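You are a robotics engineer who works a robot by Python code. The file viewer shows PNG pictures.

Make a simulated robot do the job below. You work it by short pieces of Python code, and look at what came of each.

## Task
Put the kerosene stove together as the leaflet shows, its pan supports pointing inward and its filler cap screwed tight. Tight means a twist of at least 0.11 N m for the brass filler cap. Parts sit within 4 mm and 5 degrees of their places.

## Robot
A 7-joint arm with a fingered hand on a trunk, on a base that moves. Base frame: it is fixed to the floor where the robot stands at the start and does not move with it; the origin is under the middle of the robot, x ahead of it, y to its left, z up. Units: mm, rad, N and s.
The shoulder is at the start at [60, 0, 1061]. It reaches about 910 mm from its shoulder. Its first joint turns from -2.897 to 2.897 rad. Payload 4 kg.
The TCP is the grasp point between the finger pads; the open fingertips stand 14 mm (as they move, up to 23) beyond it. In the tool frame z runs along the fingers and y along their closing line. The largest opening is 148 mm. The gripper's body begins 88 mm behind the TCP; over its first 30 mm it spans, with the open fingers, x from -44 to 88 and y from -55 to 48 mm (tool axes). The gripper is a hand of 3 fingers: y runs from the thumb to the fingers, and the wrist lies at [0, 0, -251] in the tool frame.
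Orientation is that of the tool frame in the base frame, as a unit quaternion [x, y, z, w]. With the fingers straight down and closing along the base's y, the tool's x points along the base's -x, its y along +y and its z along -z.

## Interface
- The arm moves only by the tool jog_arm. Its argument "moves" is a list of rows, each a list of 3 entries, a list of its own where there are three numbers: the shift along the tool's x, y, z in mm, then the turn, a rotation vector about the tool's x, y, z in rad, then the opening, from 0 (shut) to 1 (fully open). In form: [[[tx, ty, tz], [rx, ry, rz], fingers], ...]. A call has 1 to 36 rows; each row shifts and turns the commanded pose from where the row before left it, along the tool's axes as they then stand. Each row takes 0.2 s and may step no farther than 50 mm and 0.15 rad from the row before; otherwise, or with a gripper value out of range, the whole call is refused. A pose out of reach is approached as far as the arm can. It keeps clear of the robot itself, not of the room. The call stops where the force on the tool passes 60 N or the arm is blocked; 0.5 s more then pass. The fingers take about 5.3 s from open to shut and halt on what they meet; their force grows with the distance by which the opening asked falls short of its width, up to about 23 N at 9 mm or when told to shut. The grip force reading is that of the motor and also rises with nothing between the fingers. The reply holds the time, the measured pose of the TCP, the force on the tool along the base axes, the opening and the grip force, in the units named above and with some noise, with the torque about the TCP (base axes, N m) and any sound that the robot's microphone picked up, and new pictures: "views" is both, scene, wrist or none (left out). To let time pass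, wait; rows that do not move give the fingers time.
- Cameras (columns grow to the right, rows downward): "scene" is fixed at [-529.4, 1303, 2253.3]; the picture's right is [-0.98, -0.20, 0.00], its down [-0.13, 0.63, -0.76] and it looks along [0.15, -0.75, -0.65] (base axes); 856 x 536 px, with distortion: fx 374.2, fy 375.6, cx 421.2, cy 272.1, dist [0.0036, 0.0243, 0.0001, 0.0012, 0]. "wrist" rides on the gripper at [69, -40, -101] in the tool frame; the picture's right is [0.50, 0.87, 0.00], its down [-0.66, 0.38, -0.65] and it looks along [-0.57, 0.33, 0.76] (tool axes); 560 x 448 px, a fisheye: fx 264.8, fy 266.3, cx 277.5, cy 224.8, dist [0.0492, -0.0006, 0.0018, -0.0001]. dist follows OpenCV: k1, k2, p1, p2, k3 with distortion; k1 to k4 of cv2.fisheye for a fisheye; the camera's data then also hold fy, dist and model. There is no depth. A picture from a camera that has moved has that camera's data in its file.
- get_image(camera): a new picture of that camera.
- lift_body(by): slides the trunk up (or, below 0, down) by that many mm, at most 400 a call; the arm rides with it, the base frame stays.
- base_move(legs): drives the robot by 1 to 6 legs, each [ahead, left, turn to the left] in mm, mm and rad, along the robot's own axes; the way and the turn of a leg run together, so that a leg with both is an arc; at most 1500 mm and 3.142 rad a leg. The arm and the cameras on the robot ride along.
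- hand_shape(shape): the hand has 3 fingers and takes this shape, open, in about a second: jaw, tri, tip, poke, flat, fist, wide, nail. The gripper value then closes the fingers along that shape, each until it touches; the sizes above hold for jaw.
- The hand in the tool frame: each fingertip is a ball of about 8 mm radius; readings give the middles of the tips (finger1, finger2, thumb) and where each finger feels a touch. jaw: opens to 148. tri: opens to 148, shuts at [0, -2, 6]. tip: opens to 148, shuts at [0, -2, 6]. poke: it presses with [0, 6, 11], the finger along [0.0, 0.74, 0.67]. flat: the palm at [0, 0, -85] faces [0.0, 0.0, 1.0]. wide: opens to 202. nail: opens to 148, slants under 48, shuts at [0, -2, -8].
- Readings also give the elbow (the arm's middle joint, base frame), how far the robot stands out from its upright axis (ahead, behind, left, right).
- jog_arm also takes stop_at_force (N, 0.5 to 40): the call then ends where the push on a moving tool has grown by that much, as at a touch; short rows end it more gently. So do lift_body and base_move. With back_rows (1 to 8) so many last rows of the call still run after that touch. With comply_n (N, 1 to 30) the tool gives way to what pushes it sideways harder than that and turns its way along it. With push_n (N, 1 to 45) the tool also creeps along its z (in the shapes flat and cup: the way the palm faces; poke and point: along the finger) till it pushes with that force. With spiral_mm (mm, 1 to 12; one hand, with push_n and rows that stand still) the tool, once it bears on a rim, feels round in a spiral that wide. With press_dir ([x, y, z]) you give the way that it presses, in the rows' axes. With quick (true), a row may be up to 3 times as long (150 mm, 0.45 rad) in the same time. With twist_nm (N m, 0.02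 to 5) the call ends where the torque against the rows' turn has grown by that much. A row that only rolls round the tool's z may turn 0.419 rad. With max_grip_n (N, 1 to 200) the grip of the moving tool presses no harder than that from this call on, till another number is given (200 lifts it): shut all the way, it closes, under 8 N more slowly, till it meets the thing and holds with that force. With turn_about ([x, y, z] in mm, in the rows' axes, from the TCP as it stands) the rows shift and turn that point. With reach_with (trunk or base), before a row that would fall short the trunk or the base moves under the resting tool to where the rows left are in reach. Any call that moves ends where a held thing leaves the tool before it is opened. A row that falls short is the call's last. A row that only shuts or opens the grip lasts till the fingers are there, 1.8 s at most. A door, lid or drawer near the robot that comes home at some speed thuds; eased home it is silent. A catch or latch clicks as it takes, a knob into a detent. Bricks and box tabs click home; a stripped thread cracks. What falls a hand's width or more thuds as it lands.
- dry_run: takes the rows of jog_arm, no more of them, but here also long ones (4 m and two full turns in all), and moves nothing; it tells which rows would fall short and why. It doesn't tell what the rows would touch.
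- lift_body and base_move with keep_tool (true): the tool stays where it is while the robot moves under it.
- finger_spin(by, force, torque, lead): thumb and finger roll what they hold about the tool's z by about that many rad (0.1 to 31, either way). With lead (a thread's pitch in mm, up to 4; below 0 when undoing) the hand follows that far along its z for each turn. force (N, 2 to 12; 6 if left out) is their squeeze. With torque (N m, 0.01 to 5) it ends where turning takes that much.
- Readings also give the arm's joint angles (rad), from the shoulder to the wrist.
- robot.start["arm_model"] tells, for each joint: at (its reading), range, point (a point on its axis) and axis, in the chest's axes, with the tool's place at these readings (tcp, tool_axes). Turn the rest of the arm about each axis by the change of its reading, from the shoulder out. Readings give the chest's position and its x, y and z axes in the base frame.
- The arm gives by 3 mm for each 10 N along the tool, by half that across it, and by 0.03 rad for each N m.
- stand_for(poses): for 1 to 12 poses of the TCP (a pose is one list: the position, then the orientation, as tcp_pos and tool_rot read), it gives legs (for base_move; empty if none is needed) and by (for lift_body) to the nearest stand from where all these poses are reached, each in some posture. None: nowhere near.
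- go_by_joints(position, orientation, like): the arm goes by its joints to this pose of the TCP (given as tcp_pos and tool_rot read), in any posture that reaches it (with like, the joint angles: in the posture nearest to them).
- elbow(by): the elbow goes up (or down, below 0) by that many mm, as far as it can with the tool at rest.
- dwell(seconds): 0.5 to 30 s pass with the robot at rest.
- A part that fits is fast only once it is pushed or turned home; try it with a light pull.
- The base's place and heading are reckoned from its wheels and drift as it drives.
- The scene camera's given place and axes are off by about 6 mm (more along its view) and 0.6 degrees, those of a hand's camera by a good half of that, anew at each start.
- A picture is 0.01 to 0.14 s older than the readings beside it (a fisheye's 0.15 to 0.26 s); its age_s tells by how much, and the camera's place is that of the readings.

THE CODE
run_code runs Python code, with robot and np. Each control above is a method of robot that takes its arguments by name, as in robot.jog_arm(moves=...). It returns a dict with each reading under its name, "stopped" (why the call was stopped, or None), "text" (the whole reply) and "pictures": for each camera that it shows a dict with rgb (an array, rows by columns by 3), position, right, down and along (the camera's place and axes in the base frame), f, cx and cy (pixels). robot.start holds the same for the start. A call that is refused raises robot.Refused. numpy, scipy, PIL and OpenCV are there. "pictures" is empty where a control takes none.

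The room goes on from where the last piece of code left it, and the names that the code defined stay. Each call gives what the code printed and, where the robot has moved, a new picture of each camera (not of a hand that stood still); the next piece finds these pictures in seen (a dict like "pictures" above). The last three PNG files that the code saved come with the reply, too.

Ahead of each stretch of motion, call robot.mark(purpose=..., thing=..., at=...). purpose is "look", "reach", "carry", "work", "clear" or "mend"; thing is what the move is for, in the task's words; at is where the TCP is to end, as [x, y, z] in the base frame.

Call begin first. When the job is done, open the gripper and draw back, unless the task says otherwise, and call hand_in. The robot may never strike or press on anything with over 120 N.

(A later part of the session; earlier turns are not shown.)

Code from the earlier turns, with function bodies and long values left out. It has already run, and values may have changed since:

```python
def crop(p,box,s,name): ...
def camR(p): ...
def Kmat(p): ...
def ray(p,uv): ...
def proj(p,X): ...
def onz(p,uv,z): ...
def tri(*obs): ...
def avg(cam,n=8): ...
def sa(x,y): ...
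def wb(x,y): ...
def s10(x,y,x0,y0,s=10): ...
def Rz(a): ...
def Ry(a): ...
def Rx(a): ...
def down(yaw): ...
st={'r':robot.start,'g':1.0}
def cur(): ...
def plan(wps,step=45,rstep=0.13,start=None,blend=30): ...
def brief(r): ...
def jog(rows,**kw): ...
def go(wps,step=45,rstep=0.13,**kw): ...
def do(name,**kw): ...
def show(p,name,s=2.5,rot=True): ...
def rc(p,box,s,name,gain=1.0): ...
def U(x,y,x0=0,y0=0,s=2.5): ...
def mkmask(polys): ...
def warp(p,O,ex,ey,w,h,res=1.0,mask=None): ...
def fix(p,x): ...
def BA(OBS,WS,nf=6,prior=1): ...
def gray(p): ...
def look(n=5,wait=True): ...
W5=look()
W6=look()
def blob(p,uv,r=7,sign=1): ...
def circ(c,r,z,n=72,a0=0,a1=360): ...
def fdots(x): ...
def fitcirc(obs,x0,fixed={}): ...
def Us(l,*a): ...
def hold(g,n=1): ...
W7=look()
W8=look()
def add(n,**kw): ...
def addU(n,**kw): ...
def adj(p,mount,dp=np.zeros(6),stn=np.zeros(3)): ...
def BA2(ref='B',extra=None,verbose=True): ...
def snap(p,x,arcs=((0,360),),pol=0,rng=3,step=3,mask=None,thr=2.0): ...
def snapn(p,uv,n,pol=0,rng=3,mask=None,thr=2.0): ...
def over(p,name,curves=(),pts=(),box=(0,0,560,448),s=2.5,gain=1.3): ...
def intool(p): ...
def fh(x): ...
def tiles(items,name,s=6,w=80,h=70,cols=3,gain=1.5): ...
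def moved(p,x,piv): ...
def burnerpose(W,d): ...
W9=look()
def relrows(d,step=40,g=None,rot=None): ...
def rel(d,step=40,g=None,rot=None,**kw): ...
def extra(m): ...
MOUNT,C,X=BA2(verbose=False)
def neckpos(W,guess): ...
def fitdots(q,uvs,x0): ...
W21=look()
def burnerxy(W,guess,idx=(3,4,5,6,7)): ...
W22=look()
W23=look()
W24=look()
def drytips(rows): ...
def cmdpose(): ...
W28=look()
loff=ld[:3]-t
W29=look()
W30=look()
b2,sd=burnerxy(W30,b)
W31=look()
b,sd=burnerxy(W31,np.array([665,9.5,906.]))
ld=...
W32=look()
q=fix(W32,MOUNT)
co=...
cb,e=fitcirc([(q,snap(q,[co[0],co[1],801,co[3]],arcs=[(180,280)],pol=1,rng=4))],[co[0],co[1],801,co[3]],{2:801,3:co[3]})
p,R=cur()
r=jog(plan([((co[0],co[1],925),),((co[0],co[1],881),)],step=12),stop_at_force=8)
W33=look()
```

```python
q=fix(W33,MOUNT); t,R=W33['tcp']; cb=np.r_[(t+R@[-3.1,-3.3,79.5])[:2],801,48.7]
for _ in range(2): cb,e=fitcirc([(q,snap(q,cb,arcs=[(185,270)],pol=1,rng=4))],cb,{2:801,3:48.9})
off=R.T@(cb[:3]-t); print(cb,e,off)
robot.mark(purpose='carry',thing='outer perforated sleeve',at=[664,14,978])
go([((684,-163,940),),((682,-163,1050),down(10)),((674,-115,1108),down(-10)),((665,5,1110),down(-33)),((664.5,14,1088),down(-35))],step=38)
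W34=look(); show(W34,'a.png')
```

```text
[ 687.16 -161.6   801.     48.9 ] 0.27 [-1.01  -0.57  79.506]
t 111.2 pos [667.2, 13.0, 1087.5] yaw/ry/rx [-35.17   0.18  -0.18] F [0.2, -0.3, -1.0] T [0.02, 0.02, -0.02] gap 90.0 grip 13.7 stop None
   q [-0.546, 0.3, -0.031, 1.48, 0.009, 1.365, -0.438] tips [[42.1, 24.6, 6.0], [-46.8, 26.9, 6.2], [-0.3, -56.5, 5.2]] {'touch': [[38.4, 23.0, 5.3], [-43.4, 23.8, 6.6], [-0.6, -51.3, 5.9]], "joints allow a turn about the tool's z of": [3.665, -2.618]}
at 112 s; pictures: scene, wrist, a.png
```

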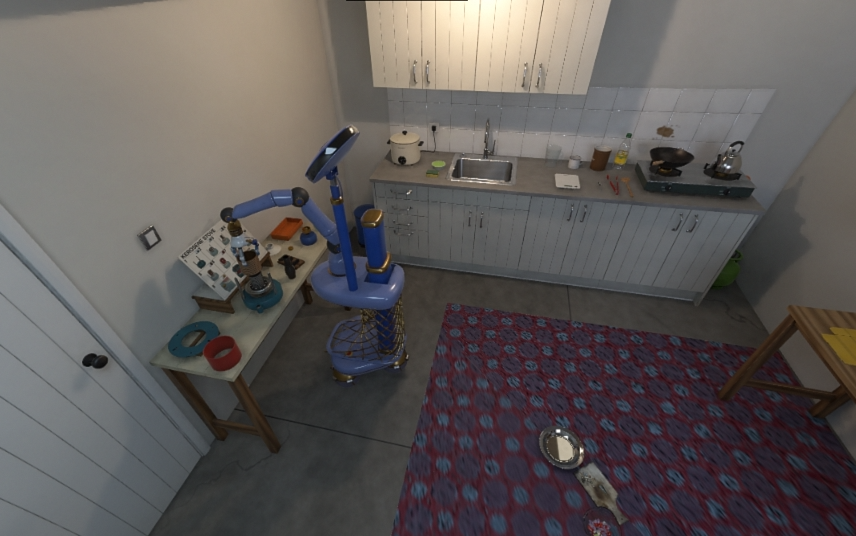

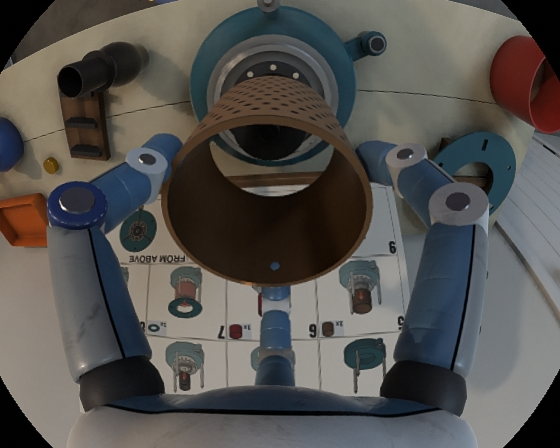

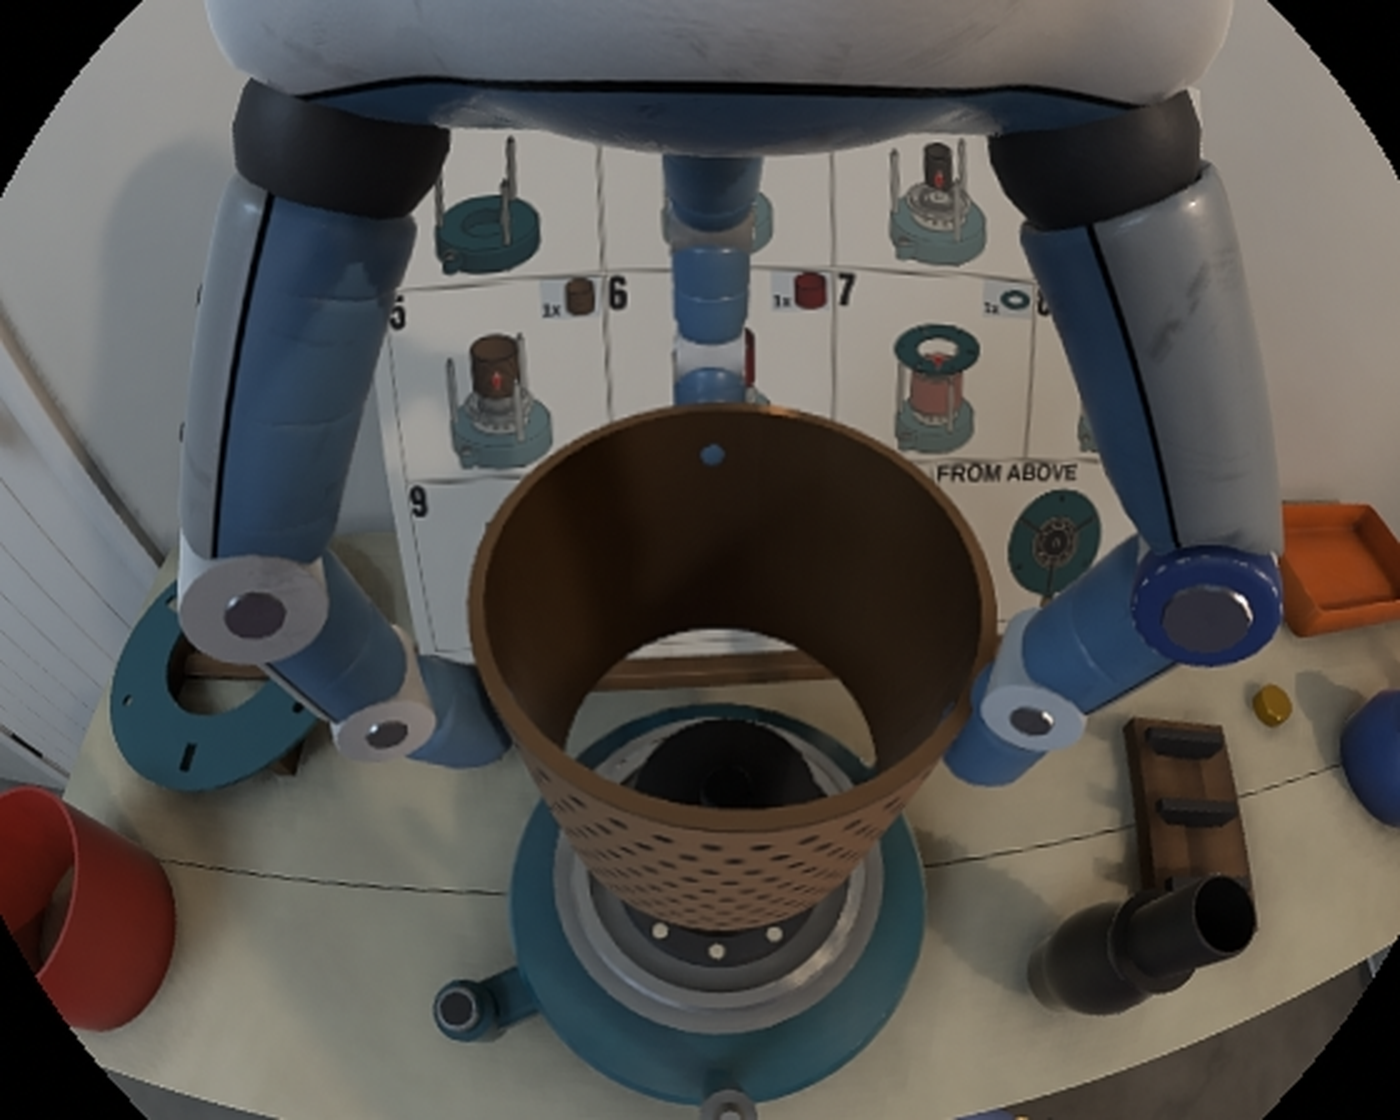

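```python
def flangexy(W,guess,arcs=((125,165),(185,230)),rng=4):
    q=fix(W,MOUNT); c=[guess[0],guess[1],898,73]
    for k in range(2): c,e=fitcirc([(q,snap(q,c,arcs=arcs,rng=rng if k==0 else 2))],c,{2:898,3:73})
    return c[:3],e
for W in (W21,W22,W23,W24,W28,W29,W30,W31):
    b,_=burnerxy(W,np.array([665,9.8,906.])); print(b, flangexy(W,b)[0]-b, neckpos(W,b+[-59.5,124,-36.8])-b)
b,sd=burnerxy(W34,np.array([665,9.8,906.]),(4,5,6)); t,R=cur(); print(b,sd,flangexy(W34,b),t+R@off)
q=fix(W34,MOUNT); ci=np.r_[t+R@off,46.2]; pts=snap(q,ci,arcs=[(-85,80)],pol=-1); print(fitcirc([(q,pts)],ci,{2:ci[2]}))
d=b-(t+R@off); rel((d[0],d[1],-94),12,stop_at_force=6)
W35=look(); t,R=cur(); print(flangexy(W35,b),neckpos(W35,b+[-59.5,124,-36.8]),t+R@off); show(W35,'a.png')
```

```text
[664.352   9.184 906.   ] [ 0.008  0.146 -8.   ] [-57.607 123.866 -36.761]
[665.313  10.828 906.   ] [ 0.137  0.082 -8.   ] [-57.97  124.532 -36.761]
[666.008   8.71  906.   ] [ 0.512  0.11  -8.   ] [-58.446 123.925 -36.761]
[664.387  10.946 906.   ] [ 0.563  0.034 -8.   ] [-58.136 120.392 -36.761]
[664.007   9.246 906.   ] [ 0.443  0.044 -8.   ] [-57.919 122.205 -36.761]
[665.398   9.683 906.   ] [ 0.542  0.127 -8.   ] [-58.127 122.833 -36.761]
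[666.264   9.825 906.   ] [ 0.516  0.085 -8.   ] [-58.386 123.206 -36.761]
[665.025  11.479 906.   ] [ 0.175 -0.059 -8.   ] [-57.388 117.224 -36.761]
[664.647   9.755 906.   ] [0.355 0.031 0.   ] (array([664.85,   9.88, 898.  ]), 0.14) [ 667.749   12.001 1007.892]
(array([ 667.57,   11.32, 1007.89,   46.19]), 0.46)
t 115.8 pos [662.2, 13.2, 991.6] yaw/ry/rx [-35.02   0.11   0.03] F [0.5, 0.0, -0.9] T [0.0, 0.0, -0.03] gap 90.1 grip 14.3 stop None
   q [-0.583, 0.353, -0.07, 1.705, 0.028, 1.087, -0.452] tips [[42.2, 25.7, 5.8], [-46.6, 28.2, 5.8], [-0.3, -56.5, 5.2]] {'touch': [[38.3, 23.0, 5.6], [-41.9, 24.7, 6.1], [-0.9, -51.5, 6.0]], "joints allow a turn about the tool's z of": [4.363, -3.491]}
(array([666.47,  10.27, 898.  ]), 0.17) [607.861 134.777 869.239] [662.649  12.201 912.292]
at 116 s; pictures: scene, wrist, a.png
```

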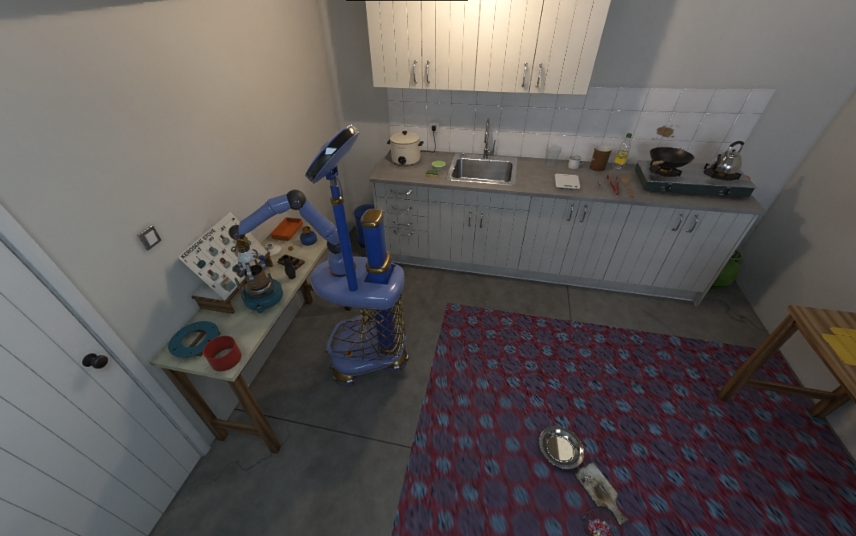

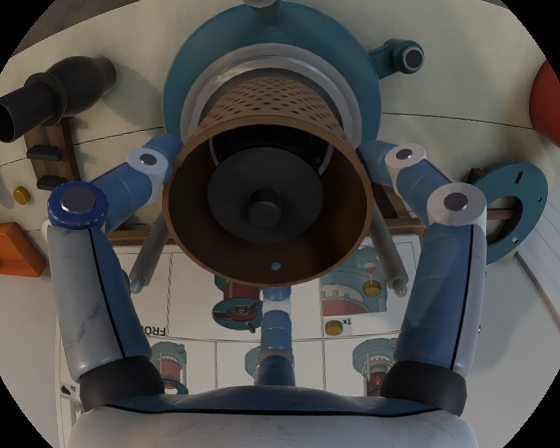

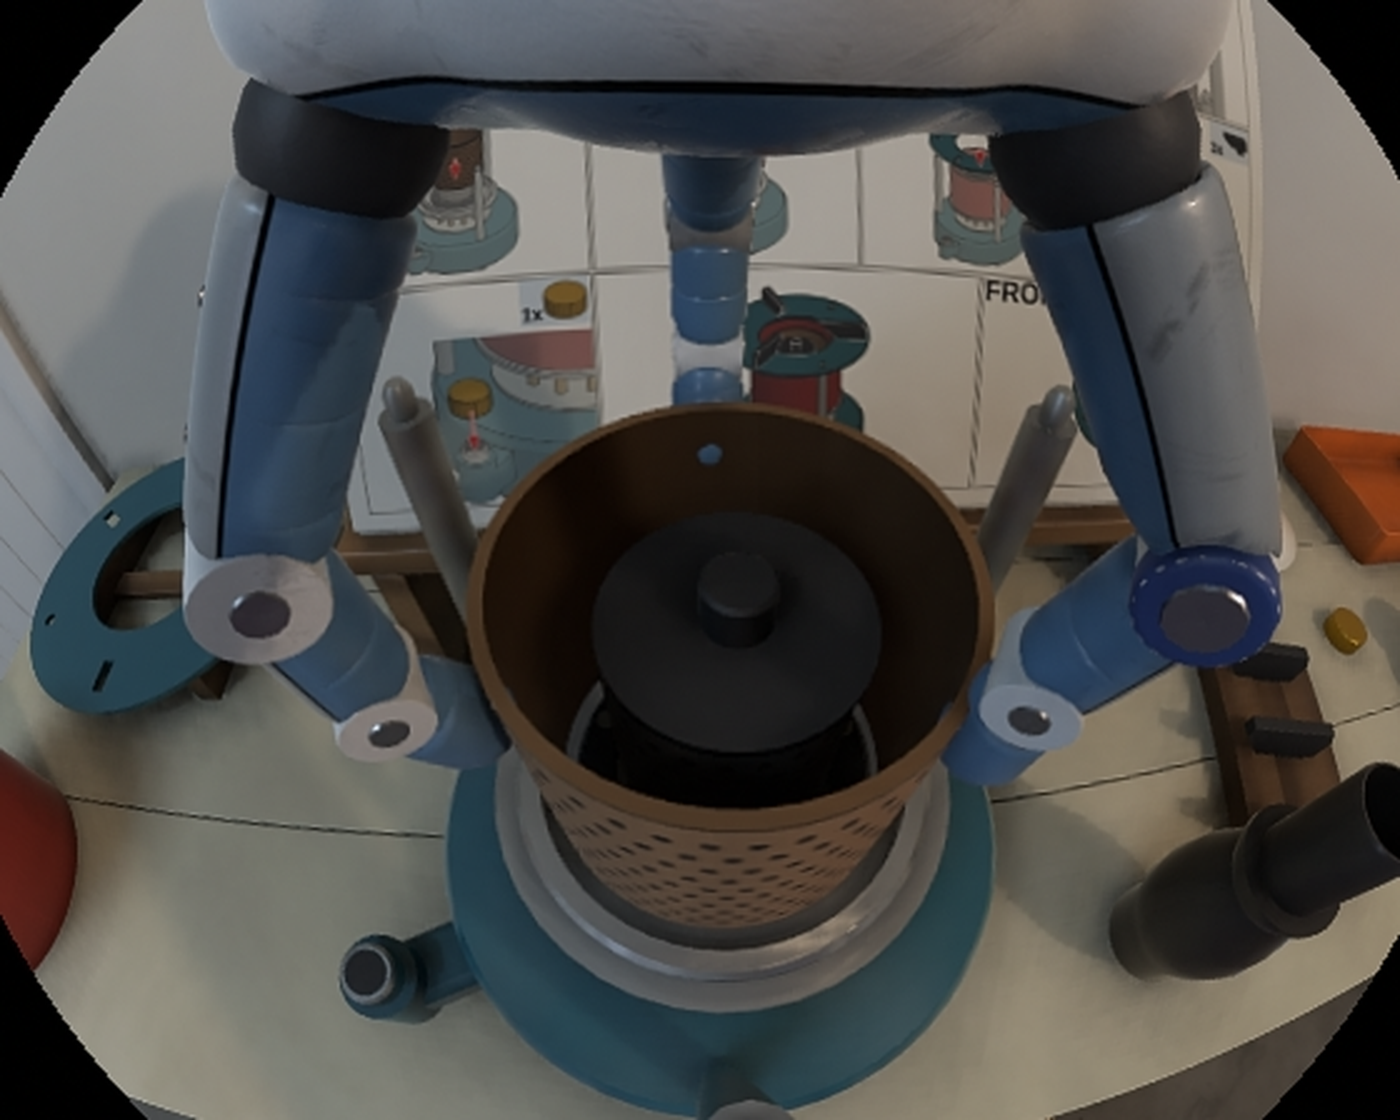

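```python
def foot(W,off,r,arcs,pol=0):
    q=fix(W,MOUNT); t,R=W['tcp']; c=np.r_[t+R@off,r]
    for k in range(2): c,e=fitcirc([(q,snap(q,c,arcs=arcs,rng=2.5,pol=pol))],c,{2:c[2],3:r})
    return c[:3],e
print(foot(W35,off,48.9,[(135,215)]))
rel((3.3,-1.7,-5),2,stop_at_force=5)
W36=look(); print(flangexy(W36,b),foot(W36,off,48.9,[(135,215)]),cur()[0])
```

```text
(array([663.82,  11.59, 912.29]), 0.38)
t 117.6 pos [667.0, 11.7, 988.0] yaw/ry/rx [-35.02   0.11   0.03] F [-0.4, -0.6, -0.7] T [-0.03, -0.04, 0.0] gap 90.1 grip 14.1 stop None
   q [-0.576, 0.367, -0.072, 1.7, 0.03, 1.079, -0.461] tips [[42.2, 25.7, 5.8], [-46.6, 28.2, 5.8], [-0.3, -56.5, 5.2]] {'touch': [[36.8, 23.1, 5.8], [-42.3, 25.4, 5.1], [-0.8, -51.1, 5.6]], "joints allow a turn about the tool's z of": [4.363, -3.316]}
(array([665.98,  11.2 , 898.  ]), 0.18) (array([667.9 ,  11.73, 908.59]), 1.05) [666.9  11.7 988.1]
at 118 s; pictures: scene, wrist
```

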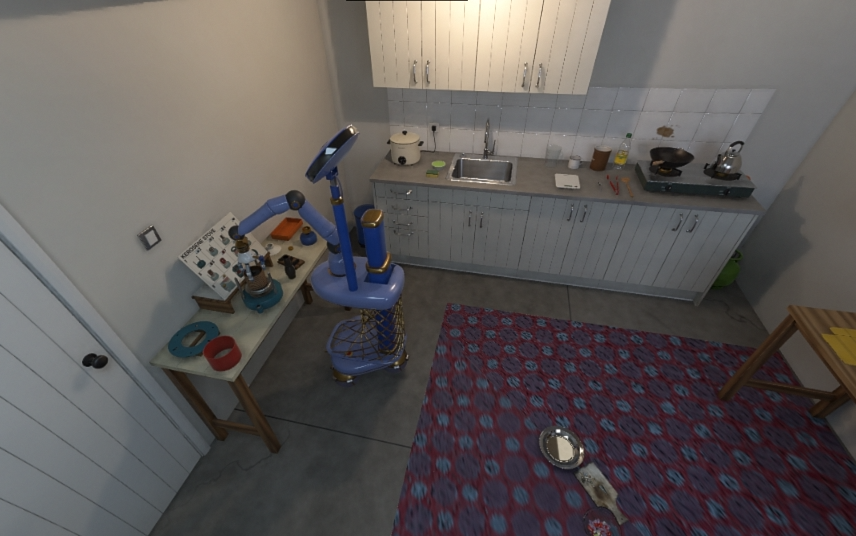

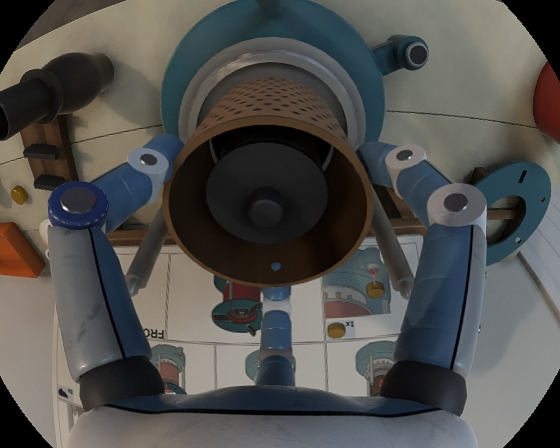

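```python
p,R=cur()
r=jog(plan([(p+[-1.6,-0.2,-2],),(p+[-1.6,-0.2,-14],)],step=2.2),stop_at_force=5)
W37=look(); brief(st['r']); print(flangexy(W37,b),foot(W37,off,48.9,[(135,215)]),cur()[0])
```

```text
t 120.1 pos [664.7, 11.4, 979.4] yaw/ry/rx [-35.02   0.11   0.03] F [0.8, 0.4, 1.7] T [0.01, 0.04, -0.02] gap 90.0 grip 13.9 stop stopped in row 7: the force on the tool changed by as much as was asked; the commanded pose now lies on the row's line, as far along as the tool got
   q [-0.576, 0.374, -0.07, 1.717, 0.03, 1.054, -0.459] tips [[42.2, 25.7, 5.8], [-46.6, 28.2, 5.8], [-0.3, -56.5, 5.2]] {'touch': [[38.4, 23.3, 6.0], [-43.5, 25.2, 5.4], [-1.7, -50.3, 6.0]], "joints allow a turn about the tool's z of": [4.363, -3.491], 'stopped in row 7': "the force on the tool changed by as much as was asked; the commanded pose now lies on the row's line, as far along as the tool got"}
t 120.6 pos [664.7, 10.7, 979.6] yaw/ry/rx [-35.02   0.11   0.03] F [1.0, 0.1, 0.6] T [-0.02, 0.06, 0.01] gap 90.0 grip 12.9 stop None
   q [-0.578, 0.372, -0.068, 1.721, 0.03, 1.052, -0.459] tips [[42.2, 25.7, 5.8], [-46.6, 28.2, 5.8], [-0.3, -56.5, 5.2]] {'mean force': [0.3, 0.44, 1.33], 'touch': [[38.6, 23.4, 6.0], [-42.8, 25.2, 6.6], [-0.7, -49.8, 6.2]]}
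(array([665.73,  10.59, 898.  ]), 0.17) (array([665.74,  10.24, 900.09]), 0.48) [664.7  10.7 979.6]
at 121 s; pictures: scene, wrist
```

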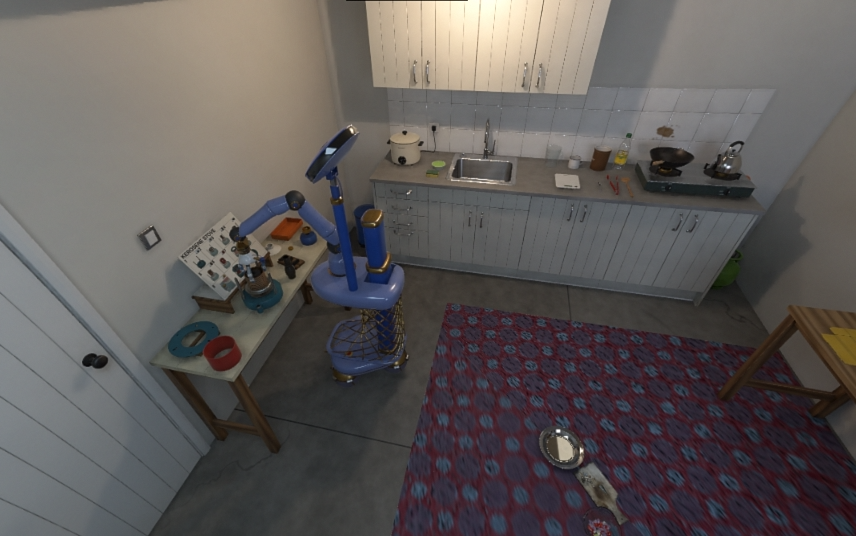

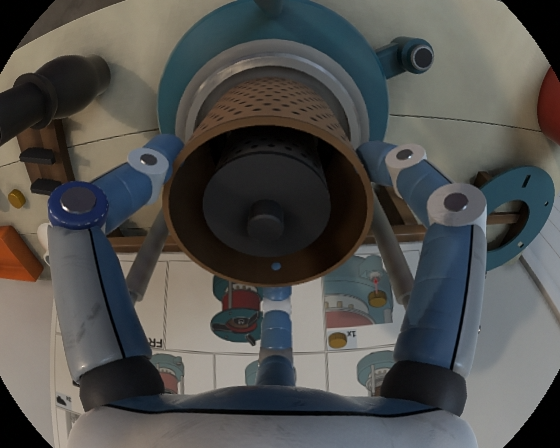

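```python
robot.mark(purpose='clear',thing='outer perforated sleeve',at=[655,25,1055])
p,R=cur(); st['g']=0.78
jog(hold(0.78,1)+plan([(p+[0,0,35],),((655,25,1058),down(-35),1.0)],step=25))
W38=look(); q=fix(W38,MOUNT); b,e=flangexy(W38,b); ct=[b[0],b[1],986.5,46.2]
for _ in range(2): ct,e=fitcirc([(q,snap(q,ct,pol=1,rng=3))],ct,{3:46.2})
print(b,ct,e); show(W38,'a.png')
q5,q6,q7,q8,q9=[fix(W,MOUNT) for W in(W5,W6,W7,W8,W9)]
rs,e=fitcirc([(q8,Us([(186,765),(310,638),(290,852),(385,690)])),(q9,Us([(35,610),(160,494),(62,647),(192,530)])),(q6,Us([(97,610),(195,697),(455,470)])),(q7,Us([(18,535),(100,602),(270,309)]))],[620,430,890,68]); print(rs,e)
print(fitcirc([(q8,Us([(340,893),(410,858)])),(q9,Us([(155,722),(252,620)])),(q6,Us([(355,818)])),(q7,Us([(280,773)])),(q5,Us([(445,849)]))],[620,430,801,68]))
```

```text
t 123.1 pos [654.6, 24.2, 1059.5] yaw/ry/rx [-35.02  -0.03   0.11] F [0.2, 0.0, -0.5] T [-0.01, 0.0, -0.01] gap 147.1 grip 0.0 stop None
   q [-0.6, 0.297, -0.052, 1.573, 0.016, 1.274, -0.408] tips [[70.8, 41.4, 6.1], [-71.4, 40.7, 5.1], [0.2, -82.8, 6.4]] {"joints allow a turn about the tool's z of": [4.189, -2.793]}
[666.35   8.98 898.  ] [667.24   8.47 985.77  46.2 ] 0.78
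[627.25 425.35 891.59  68.  ] 0.63
(array([625.73, 426.47, 797.81,  65.91]), 0.41)
at 124 s; pictures: scene, wrist, a.png
```

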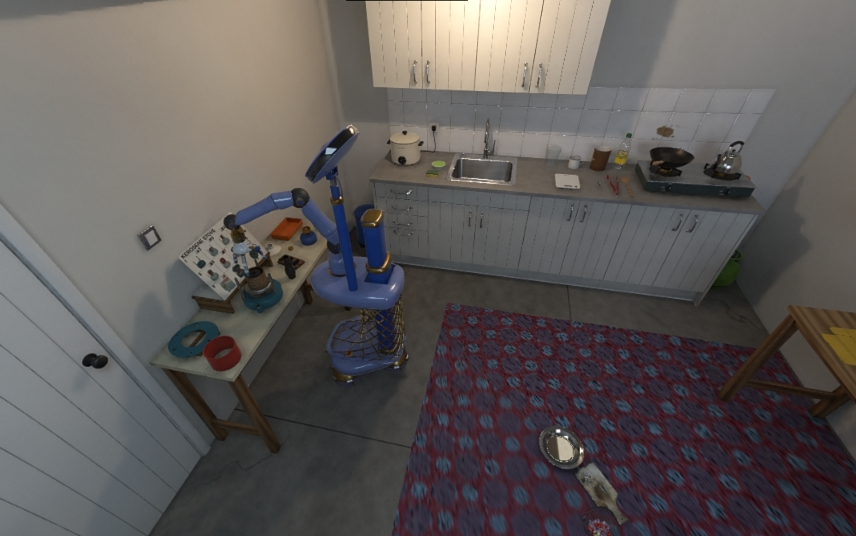

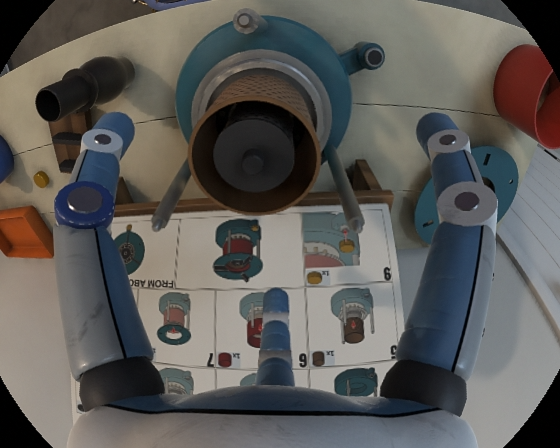

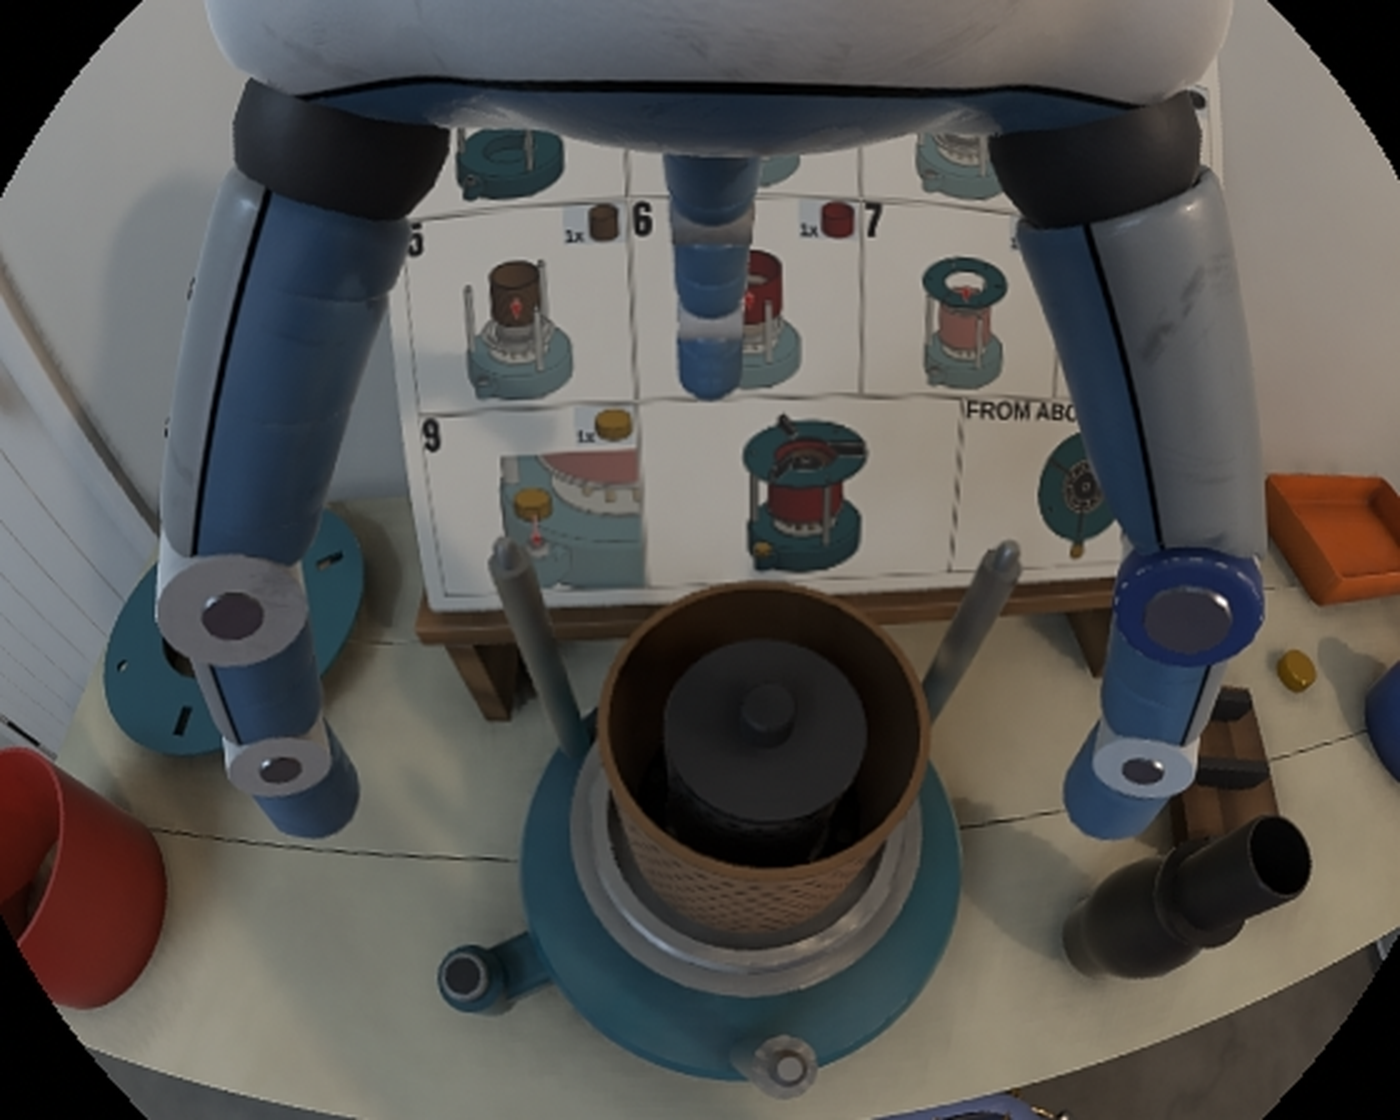

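```python
robot.mark(purpose='reach',thing='red wind shield',at=[627,425,884])
r=do('base_move',legs=[[0,200,0]]); print(r['robot x, y, heading'])
go([((635,380,1010),down(-35)),((627,425,945),)],step=42)
W39=look(); brief(st['r']); show(W39,'a.png')
```

```text
t 125.6 pos [654.1, 227.3, 1059.0] yaw/ry/rx [-35.28   0.14  -0.07] F [-0.3, -0.5, -0.9] T [0.03, 0.01, 0.0] gap 147.1 grip 0.1 stop None
   q [-0.6, 0.297, -0.052, 1.573, 0.017, 1.274, -0.41] tips [[70.8, 41.4, 6.1], [-71.4, 40.7, 5.1], [0.2, -82.8, 6.4]] {}
[211.3, -12.8, 0.003]
t 127.2 pos [626.1, 428.0, 945.1] yaw/ry/rx [-34.8   0.   -0. ] F [0.4, -0.6, -0.3] T [0.03, 0.02, 0.01] gap 147.1 grip 0.1 stop None
   q [-0.871, 0.74, 0.037, 1.216, -0.026, 1.185, -0.056] tips [[70.8, 41.4, 6.1], [-71.4, 40.7, 5.1], [0.2, -82.8, 6.4]] {"joints allow a turn about the tool's z of": [3.491, -3.316]}
t 127.7 pos [626.1, 428.1, 945.2] yaw/ry/rx [-34.66   0.    -0.  ] F [-0.4, -0.5, 0.0] T [0.02, 0.02, 0.02] gap 147.1 grip 0.0 stop None
   q [-0.869, 0.737, 0.037, 1.222, -0.026, 1.182, -0.058] tips [[70.8, 41.4, 6.1], [-71.4, 40.7, 5.1], [0.2, -82.8, 6.4]] {'mean force': [0.34, 0.02, -0.19]}
at 128 s; pictures: scene, wrist, a.png
```

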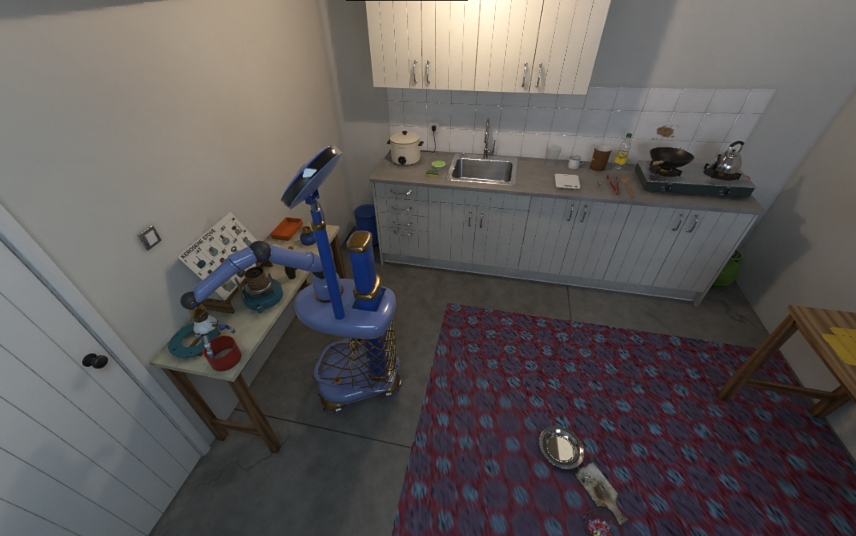

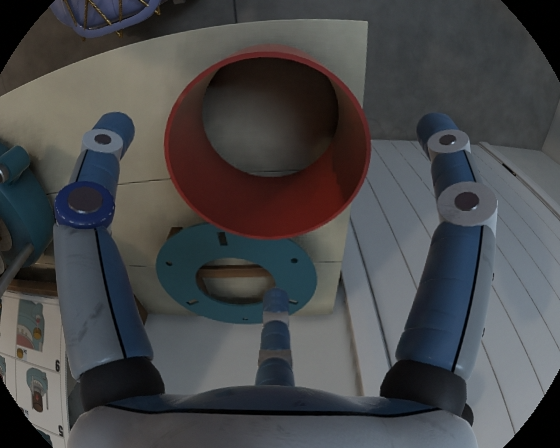

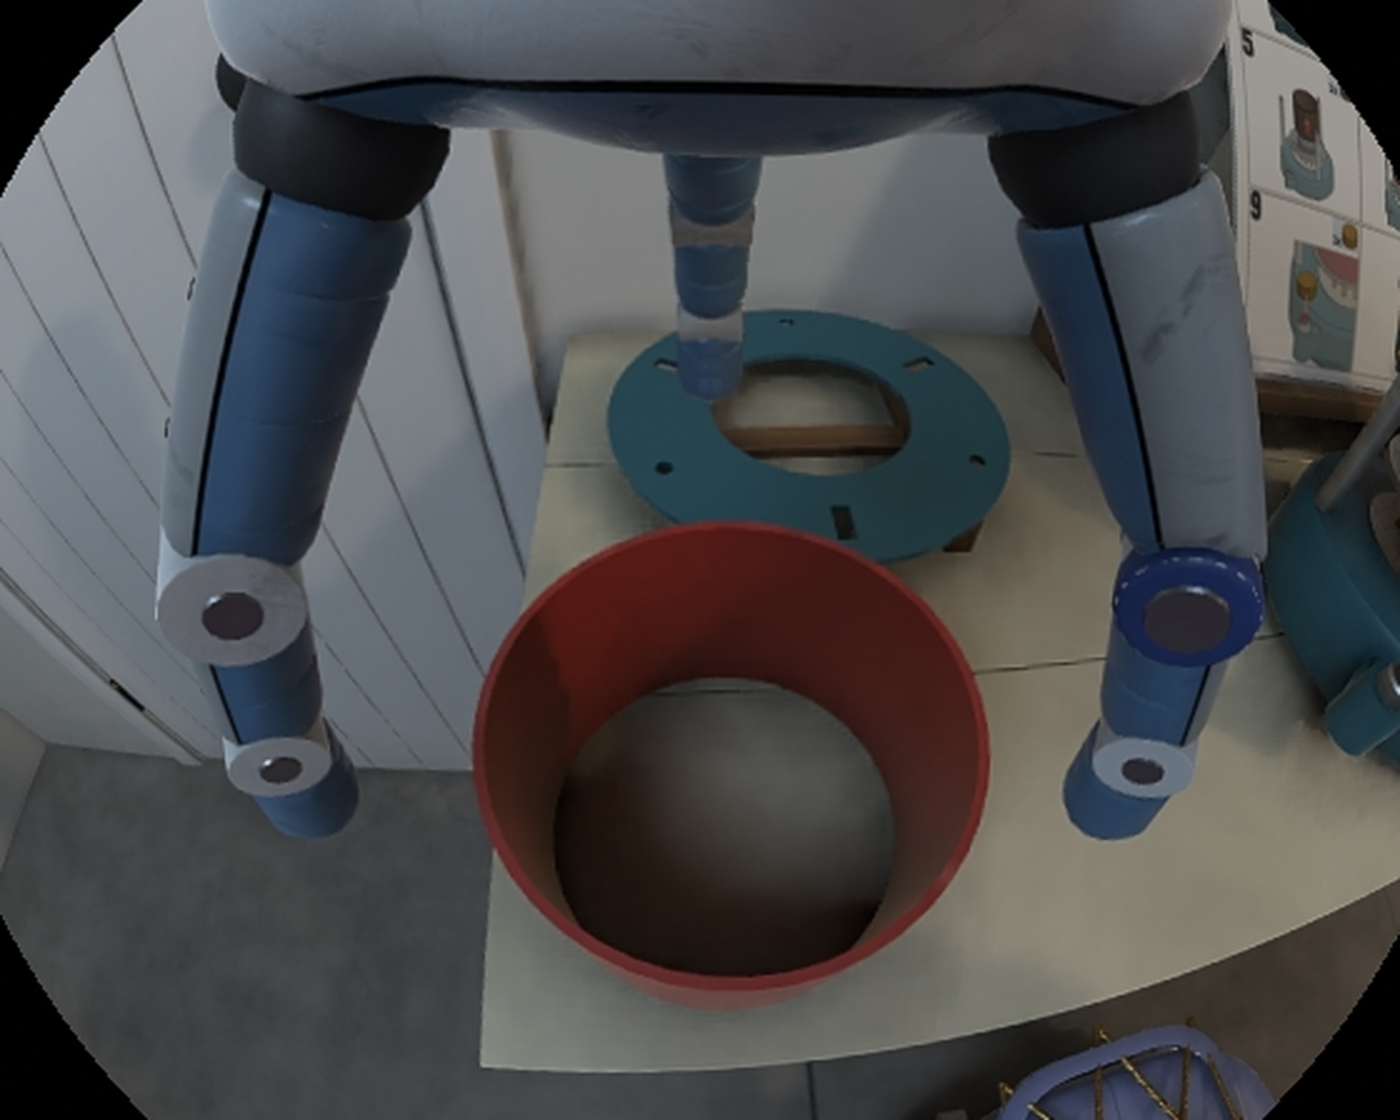

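```python
q=fix(W39,MOUNT)
ci,e=fitcirc([(q,Us([(555,840),(893,840),(724,678)]))],[627,425,801,65],{2:801}); ci,e=fitcirc([(q,snap(q,ci,arcs=[(-110,60)]))],ci,{2:801}); print('foot in',ci,e)
ct,e=fitcirc([(q,Us([(473,760),(991,760),(732,521),(732,989)]))],[627,425,891,68],{2:891.5}); print(ct,e)
ct,e=fitcirc([(q,snap(q,ct,arcs=[(-130,120)]))],ct,{0:ci[0],1:ci[1]}); print(ct,e)
print(onz(q,Us([(977,460),(786,321),(663,468)]),829.5),X['hole1'],X['hole2'],X['hole3'],onz(q,U(481,1067),801),X['corner'])
```

```text
foot in [625.75 424.86 801.    64.51] 0.19
[626.7  424.42 891.5   67.92] 0.37
[625.75 424.86 893.05  67.31] 0.54
[[787.605 276.061 829.5  ]
 [931.033 354.051 829.5  ]
 [791.206 439.337 829.5  ]] [789.658 276.305 828.994] [932.523 354.116 829.586] [793.866 439.523 829.283] [540.407 514.035 801.   ] [541.44  515.07  799.697]
at 128 s; pictures: none, as the robot has not moved
```

```python
r=jog(plan([((626,424.7,915),),((626,424.7,883),)],step=12),stop_at_force=6)
if not r['stopped']: jog(hold(0,2),max_grip_n=16)
W40=look(); brief(st['r']); show(W40,'a.png')
```

```text
t 130.6 pos [625.9, 423.1, 883.2] yaw/ry/rx [-34.66   0.    -0.  ] F [0.0, 0.1, 0.3] T [0.0, 0.04, 0.0] gap 147.1 grip 0.1 stop None
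   q [-0.862, 0.794, 0.038, 1.318, -0.031, 1.028, -0.058] tips [[70.8, 41.4, 6.1], [-71.4, 40.7, 5.1], [0.2, -82.8, 6.4]] {"joints allow a turn about the tool's z of": [3.491, -3.491]}
t 132.2 pos [625.8, 423.0, 883.7] yaw/ry/rx [-34.66   0.11   0.03] F [0.6, 0.2, 0.9] T [-0.05, 0.08, -0.04] gap 131.7 grip 15.8 stop None
   q [-0.862, 0.794, 0.038, 1.314, -0.03, 1.033, -0.059] tips [[61.7, 34.7, 6.5], [-65.1, 37.5, 6.8], [0.5, -71.2, 7.6]] {'mean force': [0.03, 0.06, 0.2], 'touch': [[56.4, 33.0, 5.5], [-59.8, 34.7, 2.2], [0.0, -66.3, 2.0]], "joints allow a turn about the tool's z of": [3.491, -3.491]}
t 132.7 pos [625.8, 422.9, 883.5] yaw/ry/rx [-34.66  -0.03   0.11] F [0.0, 0.4, 0.7] T [0.0, 0.04, -0.03] gap 131.0 grip 16.2 stop None
   q [-0.862, 0.794, 0.038, 1.316, -0.03, 1.031, -0.059] tips [[61.7, 34.7, 6.5], [-65.1, 37.5, 6.8], [0.5, -71.2, 7.6]] {'mean force': [0.28, -0.43, 1.3], 'touch': [[56.5, 32.9, 6.3], [-60.2, 35.8, 1.5], [-0.5, -66.1, 2.2]]}
at 133 s; pictures: scene, wrist, a.png
```

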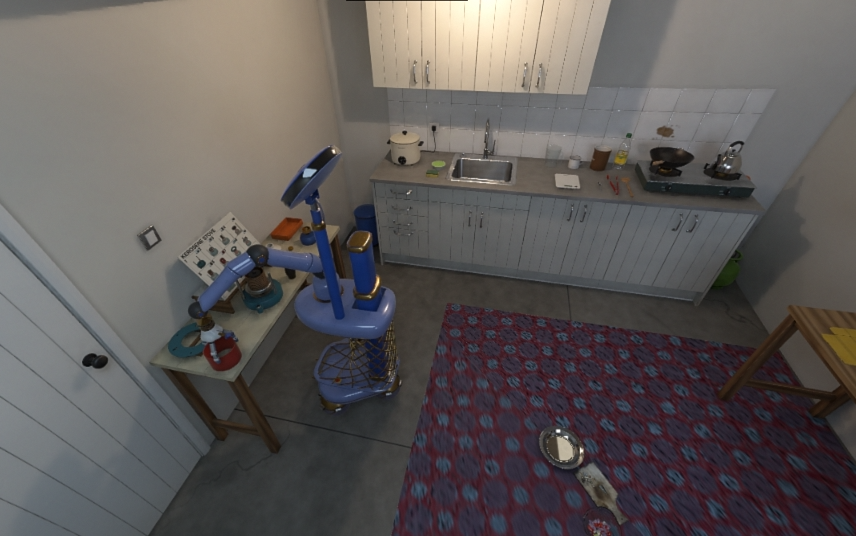

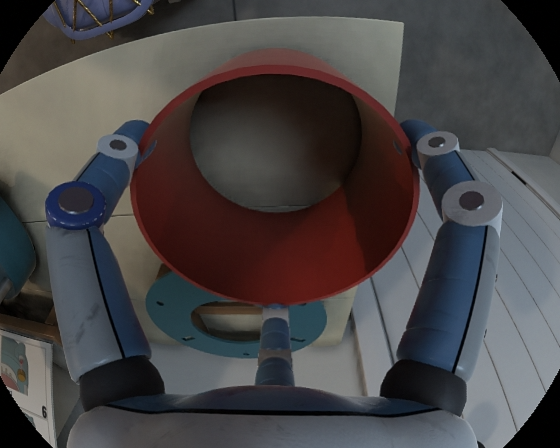

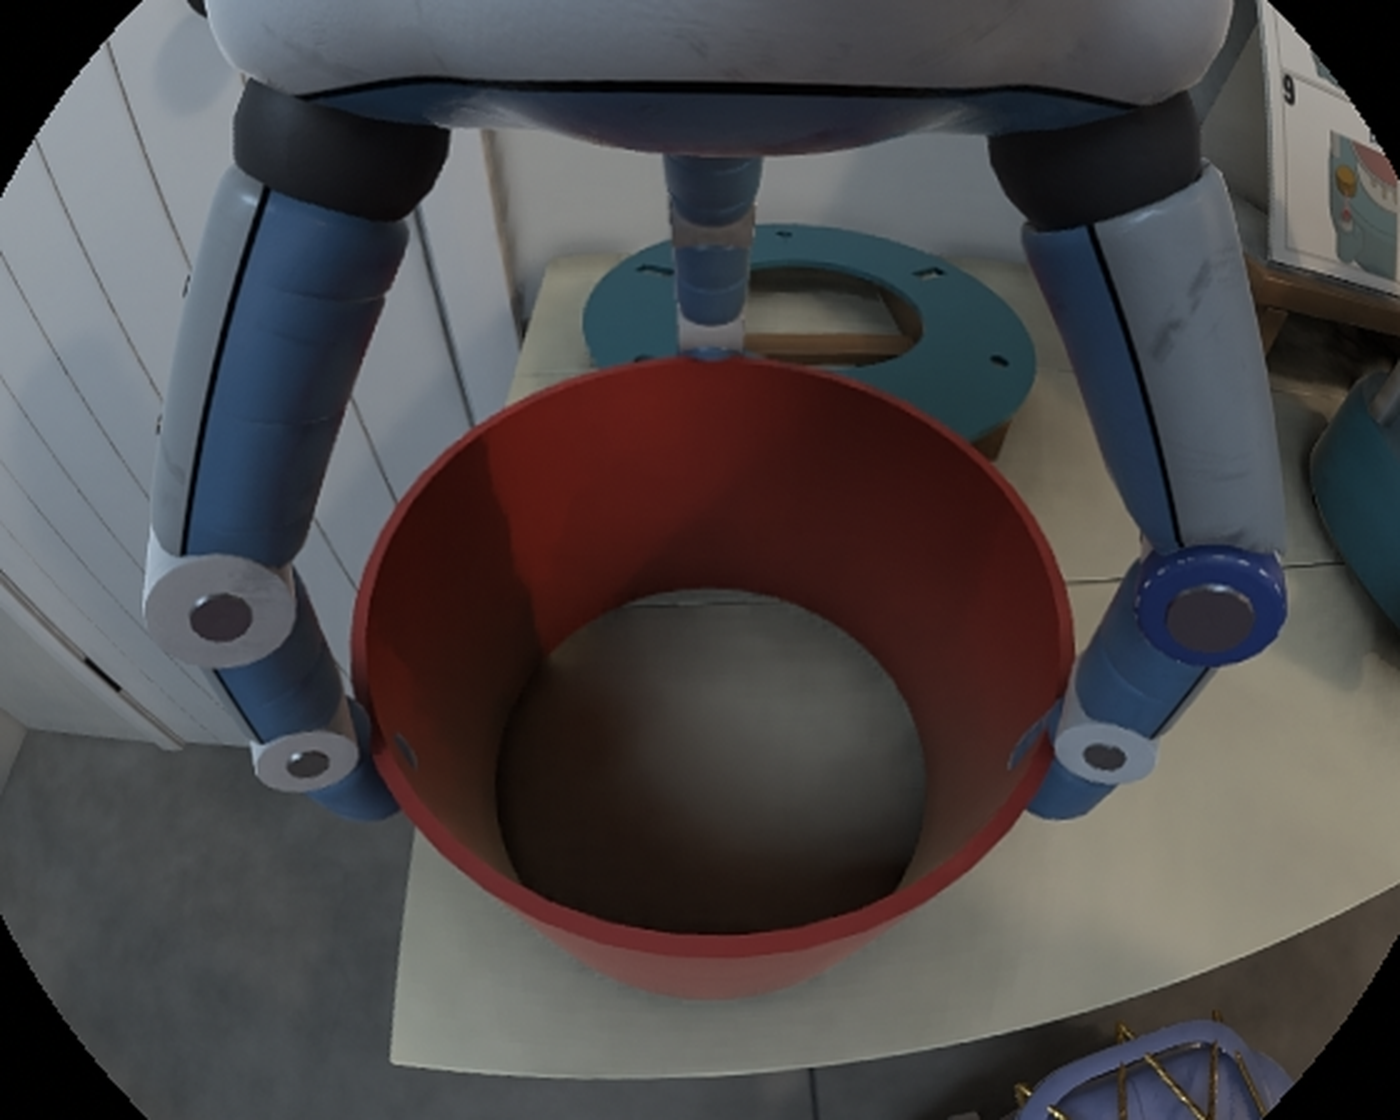

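```python
robot.mark(purpose='carry',thing='red wind shield',at=[664,10,981])
go([((626,420,930),),((640,280,1075),),((654,170,1118),),((664,20,1118),),((664,10,1098),down(-35))],step=38)
W41=look(); brief(st['r']); show(W41,'a.png')
b,e=flangexy(W41,[665,10]); print(b,e,foot(W41,np.array([-1,1,82.5]),64.6,[(-80,75)]))
```

```text
t 136.3 pos [659.6, 8.8, 1097.8] yaw/ry/rx [-35.02  -0.14   0.07] F [0.3, 0.5, -0.9] T [0.0, -0.01, -0.02] gap 130.8 grip 16.5 stop None
   q [-0.227, 0.094, -0.187, 1.719, 0.019, 1.326, -0.92] tips [[61.7, 34.7, 6.5], [-64.6, 37.1, 5.8], [0.5, -71.2, 7.6]] {'touch': [[56.6, 32.6, 6.7], [-59.4, 35.5, 2.4], [-0.1, -66.0, 1.4]], "joints allow a turn about the tool's z of": [3.84, -2.094]}
t 136.8 pos [659.7, 9.0, 1097.9] yaw/ry/rx [-35.02  -0.14   0.07] F [0.4, 0.3, -1.0] T [-0.03, 0.01, 0.0] gap 130.8 grip 15.5 stop None
   q [-0.229, 0.094, -0.187, 1.719, 0.017, 1.326, -0.918] tips [[61.7, 34.7, 6.5], [-64.6, 37.1, 5.8], [0.5, -71.2, 7.6]] {'mean force': [-0.43, 0.3, -0.89], 'touch': [[57.0, 32.6, 5.3], [-59.6, 35.3, 2.7], [1.0, -65.7, 2.1]]}
[664.6    9.22 898.  ] 0.25 (array([ 663.07,   10.88, 1015.4 ]), 0.29)
at 137 s; pictures: scene, wrist, a.png
```

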